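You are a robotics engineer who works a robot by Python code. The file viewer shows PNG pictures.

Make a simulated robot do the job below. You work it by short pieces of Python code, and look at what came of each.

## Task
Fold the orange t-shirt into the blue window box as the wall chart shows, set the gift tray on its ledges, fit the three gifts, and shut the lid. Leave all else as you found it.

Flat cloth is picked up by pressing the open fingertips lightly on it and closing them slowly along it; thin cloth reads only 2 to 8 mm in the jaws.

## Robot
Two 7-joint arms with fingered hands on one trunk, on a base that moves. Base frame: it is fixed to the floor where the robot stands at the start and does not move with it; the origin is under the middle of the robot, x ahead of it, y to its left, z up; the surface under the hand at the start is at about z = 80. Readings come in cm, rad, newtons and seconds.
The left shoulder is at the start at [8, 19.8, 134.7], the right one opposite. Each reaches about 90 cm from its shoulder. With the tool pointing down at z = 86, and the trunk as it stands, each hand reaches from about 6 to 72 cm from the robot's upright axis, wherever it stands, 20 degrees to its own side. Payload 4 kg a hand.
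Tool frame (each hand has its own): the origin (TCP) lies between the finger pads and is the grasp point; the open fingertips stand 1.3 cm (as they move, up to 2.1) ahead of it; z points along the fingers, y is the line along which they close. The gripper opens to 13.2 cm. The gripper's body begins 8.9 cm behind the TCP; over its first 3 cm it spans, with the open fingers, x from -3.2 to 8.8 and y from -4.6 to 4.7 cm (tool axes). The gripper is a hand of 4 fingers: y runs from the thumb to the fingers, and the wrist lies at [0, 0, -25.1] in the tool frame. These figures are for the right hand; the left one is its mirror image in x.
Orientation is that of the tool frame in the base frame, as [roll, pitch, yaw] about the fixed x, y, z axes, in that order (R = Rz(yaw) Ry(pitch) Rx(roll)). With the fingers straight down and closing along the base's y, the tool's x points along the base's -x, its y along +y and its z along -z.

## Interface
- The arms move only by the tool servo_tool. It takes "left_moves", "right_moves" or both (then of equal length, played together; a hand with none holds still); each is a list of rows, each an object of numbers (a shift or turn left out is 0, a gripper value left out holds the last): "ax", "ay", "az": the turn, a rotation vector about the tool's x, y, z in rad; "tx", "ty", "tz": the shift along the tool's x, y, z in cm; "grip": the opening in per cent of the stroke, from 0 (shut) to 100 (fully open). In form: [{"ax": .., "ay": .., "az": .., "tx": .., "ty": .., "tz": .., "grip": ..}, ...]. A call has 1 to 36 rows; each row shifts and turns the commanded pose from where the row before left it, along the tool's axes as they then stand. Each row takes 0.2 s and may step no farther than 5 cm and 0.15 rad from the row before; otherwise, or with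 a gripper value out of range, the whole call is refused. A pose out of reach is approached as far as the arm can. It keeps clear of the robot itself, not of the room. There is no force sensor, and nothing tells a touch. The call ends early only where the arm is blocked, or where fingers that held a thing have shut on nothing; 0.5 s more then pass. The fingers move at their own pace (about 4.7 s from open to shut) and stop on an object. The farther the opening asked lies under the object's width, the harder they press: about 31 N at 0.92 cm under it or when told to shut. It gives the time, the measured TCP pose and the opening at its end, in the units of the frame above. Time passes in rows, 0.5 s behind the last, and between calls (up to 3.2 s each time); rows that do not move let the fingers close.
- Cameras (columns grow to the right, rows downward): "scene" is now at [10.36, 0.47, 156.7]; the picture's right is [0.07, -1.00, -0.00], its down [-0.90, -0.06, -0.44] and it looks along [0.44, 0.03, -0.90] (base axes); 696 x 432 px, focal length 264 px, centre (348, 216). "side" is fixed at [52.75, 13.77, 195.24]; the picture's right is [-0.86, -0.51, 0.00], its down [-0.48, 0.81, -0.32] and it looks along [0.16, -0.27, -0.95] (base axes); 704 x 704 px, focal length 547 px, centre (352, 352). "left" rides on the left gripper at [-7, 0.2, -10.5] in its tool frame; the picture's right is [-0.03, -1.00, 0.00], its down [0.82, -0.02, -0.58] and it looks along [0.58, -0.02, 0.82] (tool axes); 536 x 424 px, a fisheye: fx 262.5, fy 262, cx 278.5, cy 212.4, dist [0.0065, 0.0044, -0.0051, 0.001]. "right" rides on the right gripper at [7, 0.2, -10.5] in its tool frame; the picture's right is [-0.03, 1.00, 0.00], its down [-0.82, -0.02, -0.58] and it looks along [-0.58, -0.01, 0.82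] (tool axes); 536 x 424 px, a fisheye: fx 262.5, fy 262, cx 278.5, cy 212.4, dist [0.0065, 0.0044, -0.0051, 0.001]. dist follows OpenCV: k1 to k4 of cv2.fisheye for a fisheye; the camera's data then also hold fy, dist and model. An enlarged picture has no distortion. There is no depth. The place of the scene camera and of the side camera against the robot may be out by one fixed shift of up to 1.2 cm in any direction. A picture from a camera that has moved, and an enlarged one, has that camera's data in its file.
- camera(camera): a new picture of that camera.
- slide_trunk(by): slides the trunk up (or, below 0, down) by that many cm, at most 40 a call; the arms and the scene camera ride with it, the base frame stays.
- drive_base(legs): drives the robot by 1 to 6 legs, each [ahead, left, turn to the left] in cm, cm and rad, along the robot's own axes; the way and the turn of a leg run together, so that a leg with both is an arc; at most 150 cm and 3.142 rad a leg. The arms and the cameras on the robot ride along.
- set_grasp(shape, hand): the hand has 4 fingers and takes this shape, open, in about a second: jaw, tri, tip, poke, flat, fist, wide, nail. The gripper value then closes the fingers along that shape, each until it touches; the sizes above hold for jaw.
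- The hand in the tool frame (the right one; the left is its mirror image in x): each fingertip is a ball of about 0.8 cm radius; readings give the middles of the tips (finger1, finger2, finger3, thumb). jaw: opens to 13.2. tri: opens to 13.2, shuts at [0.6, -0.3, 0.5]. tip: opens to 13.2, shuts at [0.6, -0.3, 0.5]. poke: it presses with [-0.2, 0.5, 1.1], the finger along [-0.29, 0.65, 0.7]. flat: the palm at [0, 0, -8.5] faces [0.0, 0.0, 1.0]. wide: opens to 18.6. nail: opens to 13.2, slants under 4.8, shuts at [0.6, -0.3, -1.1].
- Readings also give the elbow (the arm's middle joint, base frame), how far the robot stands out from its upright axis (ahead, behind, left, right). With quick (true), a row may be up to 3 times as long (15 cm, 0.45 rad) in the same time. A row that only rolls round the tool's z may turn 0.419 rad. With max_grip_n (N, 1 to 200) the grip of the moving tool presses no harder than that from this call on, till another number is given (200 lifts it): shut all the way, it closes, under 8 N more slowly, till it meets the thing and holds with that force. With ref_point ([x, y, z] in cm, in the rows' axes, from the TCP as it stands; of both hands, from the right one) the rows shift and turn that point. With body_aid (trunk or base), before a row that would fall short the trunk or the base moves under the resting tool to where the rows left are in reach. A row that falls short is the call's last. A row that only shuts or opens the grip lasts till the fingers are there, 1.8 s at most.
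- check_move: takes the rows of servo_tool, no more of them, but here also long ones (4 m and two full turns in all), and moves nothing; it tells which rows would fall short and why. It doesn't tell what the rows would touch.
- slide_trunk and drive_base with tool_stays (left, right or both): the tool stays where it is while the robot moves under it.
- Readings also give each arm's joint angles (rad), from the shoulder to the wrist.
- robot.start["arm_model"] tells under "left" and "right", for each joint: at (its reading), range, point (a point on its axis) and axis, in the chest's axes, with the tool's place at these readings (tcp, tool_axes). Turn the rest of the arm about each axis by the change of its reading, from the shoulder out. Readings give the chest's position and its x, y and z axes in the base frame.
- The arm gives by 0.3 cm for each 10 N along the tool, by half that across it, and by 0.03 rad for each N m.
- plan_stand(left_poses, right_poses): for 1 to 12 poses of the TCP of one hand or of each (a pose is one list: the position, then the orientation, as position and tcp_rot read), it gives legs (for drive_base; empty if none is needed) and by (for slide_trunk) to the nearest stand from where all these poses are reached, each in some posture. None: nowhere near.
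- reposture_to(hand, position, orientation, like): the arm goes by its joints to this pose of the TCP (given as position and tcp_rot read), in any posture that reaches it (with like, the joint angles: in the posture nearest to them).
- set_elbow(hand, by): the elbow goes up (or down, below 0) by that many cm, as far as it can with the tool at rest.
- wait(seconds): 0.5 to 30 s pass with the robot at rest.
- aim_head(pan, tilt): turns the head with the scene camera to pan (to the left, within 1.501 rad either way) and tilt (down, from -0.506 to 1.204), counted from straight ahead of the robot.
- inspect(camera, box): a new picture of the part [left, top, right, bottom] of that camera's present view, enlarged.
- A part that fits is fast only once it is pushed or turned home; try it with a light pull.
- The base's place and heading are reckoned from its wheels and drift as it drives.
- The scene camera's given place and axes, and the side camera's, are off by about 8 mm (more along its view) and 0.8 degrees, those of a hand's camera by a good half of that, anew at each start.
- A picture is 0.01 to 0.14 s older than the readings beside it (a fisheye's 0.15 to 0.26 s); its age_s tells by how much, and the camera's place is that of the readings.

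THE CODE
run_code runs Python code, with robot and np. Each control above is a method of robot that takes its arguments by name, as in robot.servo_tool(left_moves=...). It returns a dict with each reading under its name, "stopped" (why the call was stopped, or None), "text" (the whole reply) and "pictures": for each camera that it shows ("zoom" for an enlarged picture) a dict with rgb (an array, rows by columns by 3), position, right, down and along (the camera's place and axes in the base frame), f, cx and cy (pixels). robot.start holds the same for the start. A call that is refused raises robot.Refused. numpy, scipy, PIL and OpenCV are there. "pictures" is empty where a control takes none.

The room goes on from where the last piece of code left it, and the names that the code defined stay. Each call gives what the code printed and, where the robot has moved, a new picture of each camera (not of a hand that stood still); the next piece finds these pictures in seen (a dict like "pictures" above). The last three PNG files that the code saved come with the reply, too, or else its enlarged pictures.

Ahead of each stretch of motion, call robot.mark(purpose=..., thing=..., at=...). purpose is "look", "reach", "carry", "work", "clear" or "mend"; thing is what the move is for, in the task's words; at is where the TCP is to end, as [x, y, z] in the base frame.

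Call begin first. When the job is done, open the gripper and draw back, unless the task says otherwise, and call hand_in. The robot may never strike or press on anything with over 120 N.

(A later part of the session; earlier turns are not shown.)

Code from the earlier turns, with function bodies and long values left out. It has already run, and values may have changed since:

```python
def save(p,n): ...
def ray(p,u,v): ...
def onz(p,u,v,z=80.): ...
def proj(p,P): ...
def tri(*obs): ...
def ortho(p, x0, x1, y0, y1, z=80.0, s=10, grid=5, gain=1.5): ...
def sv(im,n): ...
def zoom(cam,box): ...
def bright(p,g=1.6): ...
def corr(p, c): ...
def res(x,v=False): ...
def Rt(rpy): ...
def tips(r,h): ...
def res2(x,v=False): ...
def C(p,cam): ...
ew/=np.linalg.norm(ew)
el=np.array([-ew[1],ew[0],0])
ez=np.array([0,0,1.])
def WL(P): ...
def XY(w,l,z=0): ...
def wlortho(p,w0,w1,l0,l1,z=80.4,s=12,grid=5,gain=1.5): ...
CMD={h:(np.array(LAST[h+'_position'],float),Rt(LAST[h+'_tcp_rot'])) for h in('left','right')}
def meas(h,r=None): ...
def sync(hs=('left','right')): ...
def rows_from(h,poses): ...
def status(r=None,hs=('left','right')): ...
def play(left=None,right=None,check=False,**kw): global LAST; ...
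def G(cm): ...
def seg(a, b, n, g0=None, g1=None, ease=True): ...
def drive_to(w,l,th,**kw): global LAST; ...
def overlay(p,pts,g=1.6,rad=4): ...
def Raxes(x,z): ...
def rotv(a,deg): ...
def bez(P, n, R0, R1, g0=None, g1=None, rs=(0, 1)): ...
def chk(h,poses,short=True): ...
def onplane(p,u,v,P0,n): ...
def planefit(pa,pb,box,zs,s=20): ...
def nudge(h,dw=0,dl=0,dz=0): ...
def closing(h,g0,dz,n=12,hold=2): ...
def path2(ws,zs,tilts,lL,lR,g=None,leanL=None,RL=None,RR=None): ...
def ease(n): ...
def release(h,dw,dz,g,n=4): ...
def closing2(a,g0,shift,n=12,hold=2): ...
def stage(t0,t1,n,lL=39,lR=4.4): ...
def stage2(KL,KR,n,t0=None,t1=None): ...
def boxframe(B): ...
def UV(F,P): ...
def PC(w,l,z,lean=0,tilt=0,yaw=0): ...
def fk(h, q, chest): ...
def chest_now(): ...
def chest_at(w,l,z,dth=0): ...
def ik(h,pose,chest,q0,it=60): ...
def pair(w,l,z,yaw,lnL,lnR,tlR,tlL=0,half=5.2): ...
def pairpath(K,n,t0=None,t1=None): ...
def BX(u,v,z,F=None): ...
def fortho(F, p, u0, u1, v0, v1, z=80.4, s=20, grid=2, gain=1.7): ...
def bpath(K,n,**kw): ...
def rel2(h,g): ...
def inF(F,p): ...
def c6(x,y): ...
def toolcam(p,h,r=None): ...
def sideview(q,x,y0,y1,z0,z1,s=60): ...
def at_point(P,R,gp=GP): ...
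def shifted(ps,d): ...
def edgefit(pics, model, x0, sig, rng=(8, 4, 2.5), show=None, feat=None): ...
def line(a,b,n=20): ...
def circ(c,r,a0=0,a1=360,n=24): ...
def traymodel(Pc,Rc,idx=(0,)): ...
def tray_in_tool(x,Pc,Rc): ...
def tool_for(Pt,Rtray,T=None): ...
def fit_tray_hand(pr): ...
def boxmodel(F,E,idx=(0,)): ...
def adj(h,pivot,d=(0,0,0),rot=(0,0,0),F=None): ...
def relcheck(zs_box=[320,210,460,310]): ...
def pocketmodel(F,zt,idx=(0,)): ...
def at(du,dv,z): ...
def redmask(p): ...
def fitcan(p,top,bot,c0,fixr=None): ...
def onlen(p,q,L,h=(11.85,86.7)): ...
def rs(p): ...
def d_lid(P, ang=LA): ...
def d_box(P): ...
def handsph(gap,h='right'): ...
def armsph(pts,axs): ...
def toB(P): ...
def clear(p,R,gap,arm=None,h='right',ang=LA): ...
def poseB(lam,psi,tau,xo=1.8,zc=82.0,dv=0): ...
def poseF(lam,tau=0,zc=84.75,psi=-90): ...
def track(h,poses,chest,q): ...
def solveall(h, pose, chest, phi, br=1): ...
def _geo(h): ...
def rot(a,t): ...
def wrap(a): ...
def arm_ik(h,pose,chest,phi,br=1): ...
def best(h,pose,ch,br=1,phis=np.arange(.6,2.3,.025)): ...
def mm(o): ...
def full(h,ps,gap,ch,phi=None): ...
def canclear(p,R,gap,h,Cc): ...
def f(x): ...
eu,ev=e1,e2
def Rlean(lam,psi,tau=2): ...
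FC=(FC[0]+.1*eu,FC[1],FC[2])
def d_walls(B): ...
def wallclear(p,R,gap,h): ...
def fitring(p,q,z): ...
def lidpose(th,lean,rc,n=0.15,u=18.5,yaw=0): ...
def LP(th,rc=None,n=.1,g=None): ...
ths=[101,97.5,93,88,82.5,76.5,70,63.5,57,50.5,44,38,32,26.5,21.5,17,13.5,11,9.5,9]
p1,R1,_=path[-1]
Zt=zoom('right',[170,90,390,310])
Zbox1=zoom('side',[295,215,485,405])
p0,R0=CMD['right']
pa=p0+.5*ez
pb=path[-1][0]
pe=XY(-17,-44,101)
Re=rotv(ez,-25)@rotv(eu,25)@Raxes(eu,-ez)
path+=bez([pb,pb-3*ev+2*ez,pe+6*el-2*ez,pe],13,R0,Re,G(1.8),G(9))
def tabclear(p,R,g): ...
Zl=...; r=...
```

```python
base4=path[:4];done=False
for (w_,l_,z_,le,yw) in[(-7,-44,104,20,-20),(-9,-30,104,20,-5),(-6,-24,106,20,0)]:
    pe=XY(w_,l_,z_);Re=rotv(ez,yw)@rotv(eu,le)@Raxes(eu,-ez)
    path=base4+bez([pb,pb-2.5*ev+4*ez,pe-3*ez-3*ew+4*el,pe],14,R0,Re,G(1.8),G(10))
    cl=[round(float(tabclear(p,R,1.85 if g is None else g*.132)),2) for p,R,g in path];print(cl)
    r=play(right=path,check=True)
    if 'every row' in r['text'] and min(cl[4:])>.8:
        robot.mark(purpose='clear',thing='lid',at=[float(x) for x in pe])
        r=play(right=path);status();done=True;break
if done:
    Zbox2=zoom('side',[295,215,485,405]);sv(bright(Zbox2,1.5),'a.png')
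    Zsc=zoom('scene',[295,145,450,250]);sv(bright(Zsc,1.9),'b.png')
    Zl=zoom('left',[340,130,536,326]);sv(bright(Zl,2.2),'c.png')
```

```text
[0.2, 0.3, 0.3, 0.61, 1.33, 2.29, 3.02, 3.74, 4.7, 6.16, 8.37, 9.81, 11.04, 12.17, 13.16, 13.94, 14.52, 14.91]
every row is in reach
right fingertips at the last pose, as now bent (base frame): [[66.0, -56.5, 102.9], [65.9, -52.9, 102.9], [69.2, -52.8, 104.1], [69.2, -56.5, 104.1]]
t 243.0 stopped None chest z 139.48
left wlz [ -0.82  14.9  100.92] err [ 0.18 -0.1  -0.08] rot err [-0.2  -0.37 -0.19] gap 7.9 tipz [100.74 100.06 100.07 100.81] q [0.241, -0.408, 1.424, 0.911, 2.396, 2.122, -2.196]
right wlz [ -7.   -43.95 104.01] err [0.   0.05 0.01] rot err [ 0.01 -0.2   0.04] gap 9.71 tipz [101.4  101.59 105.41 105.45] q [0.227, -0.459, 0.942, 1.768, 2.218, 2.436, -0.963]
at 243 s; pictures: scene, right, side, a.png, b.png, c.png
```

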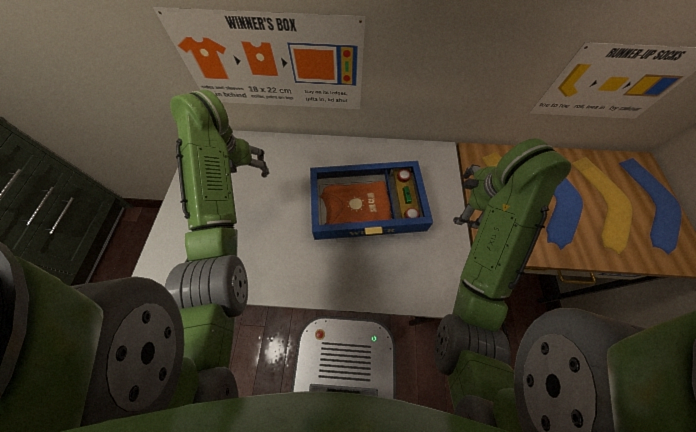

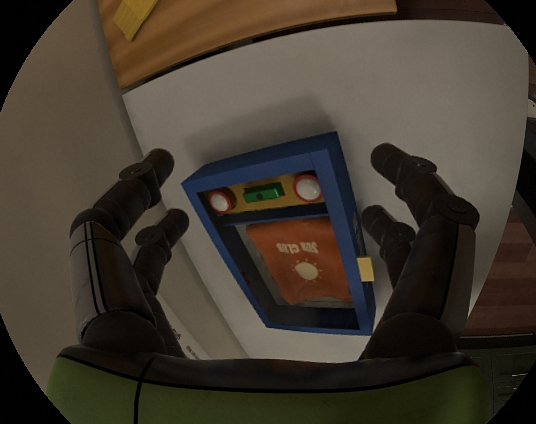

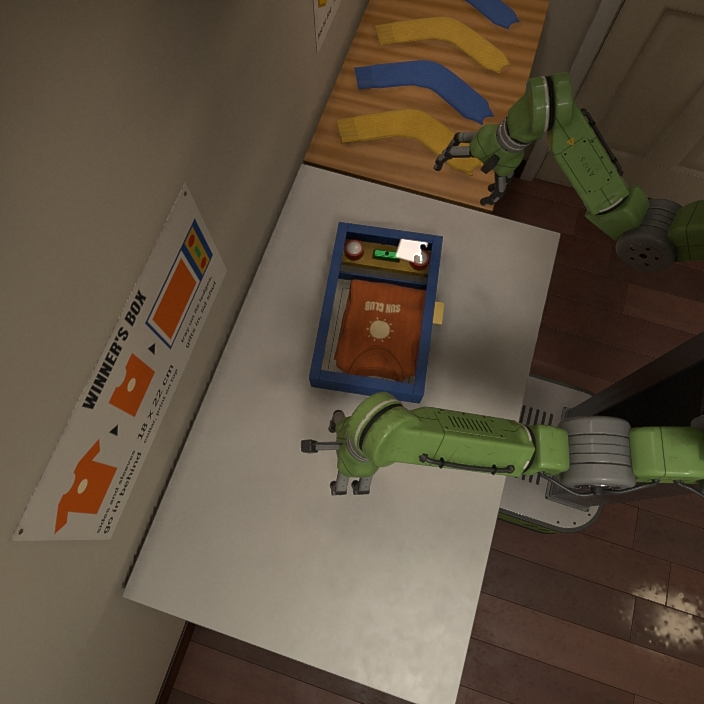

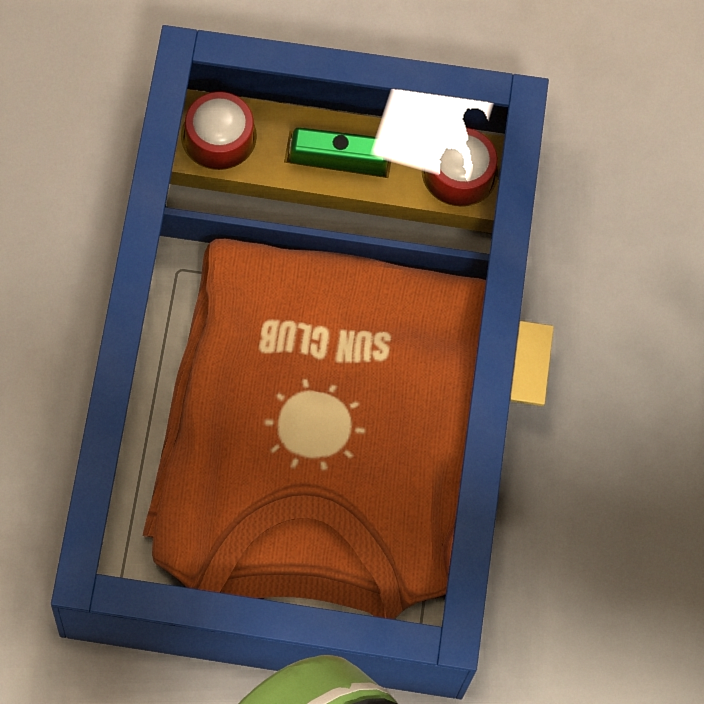

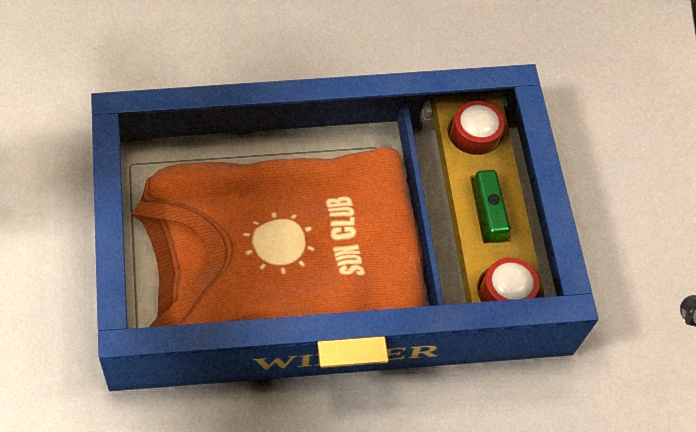

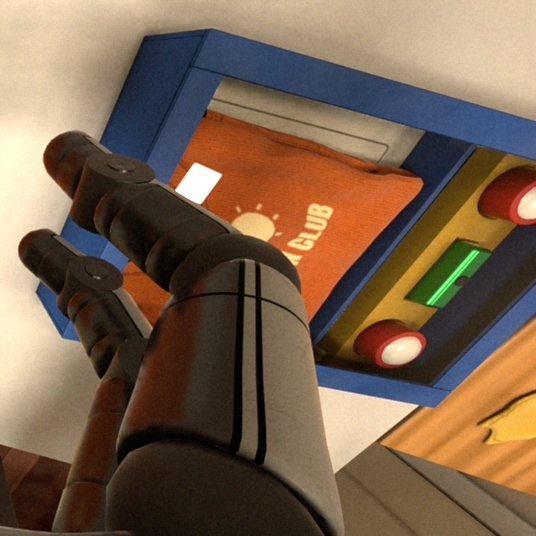

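Request:
hand_in()

```text
Handed in.
```

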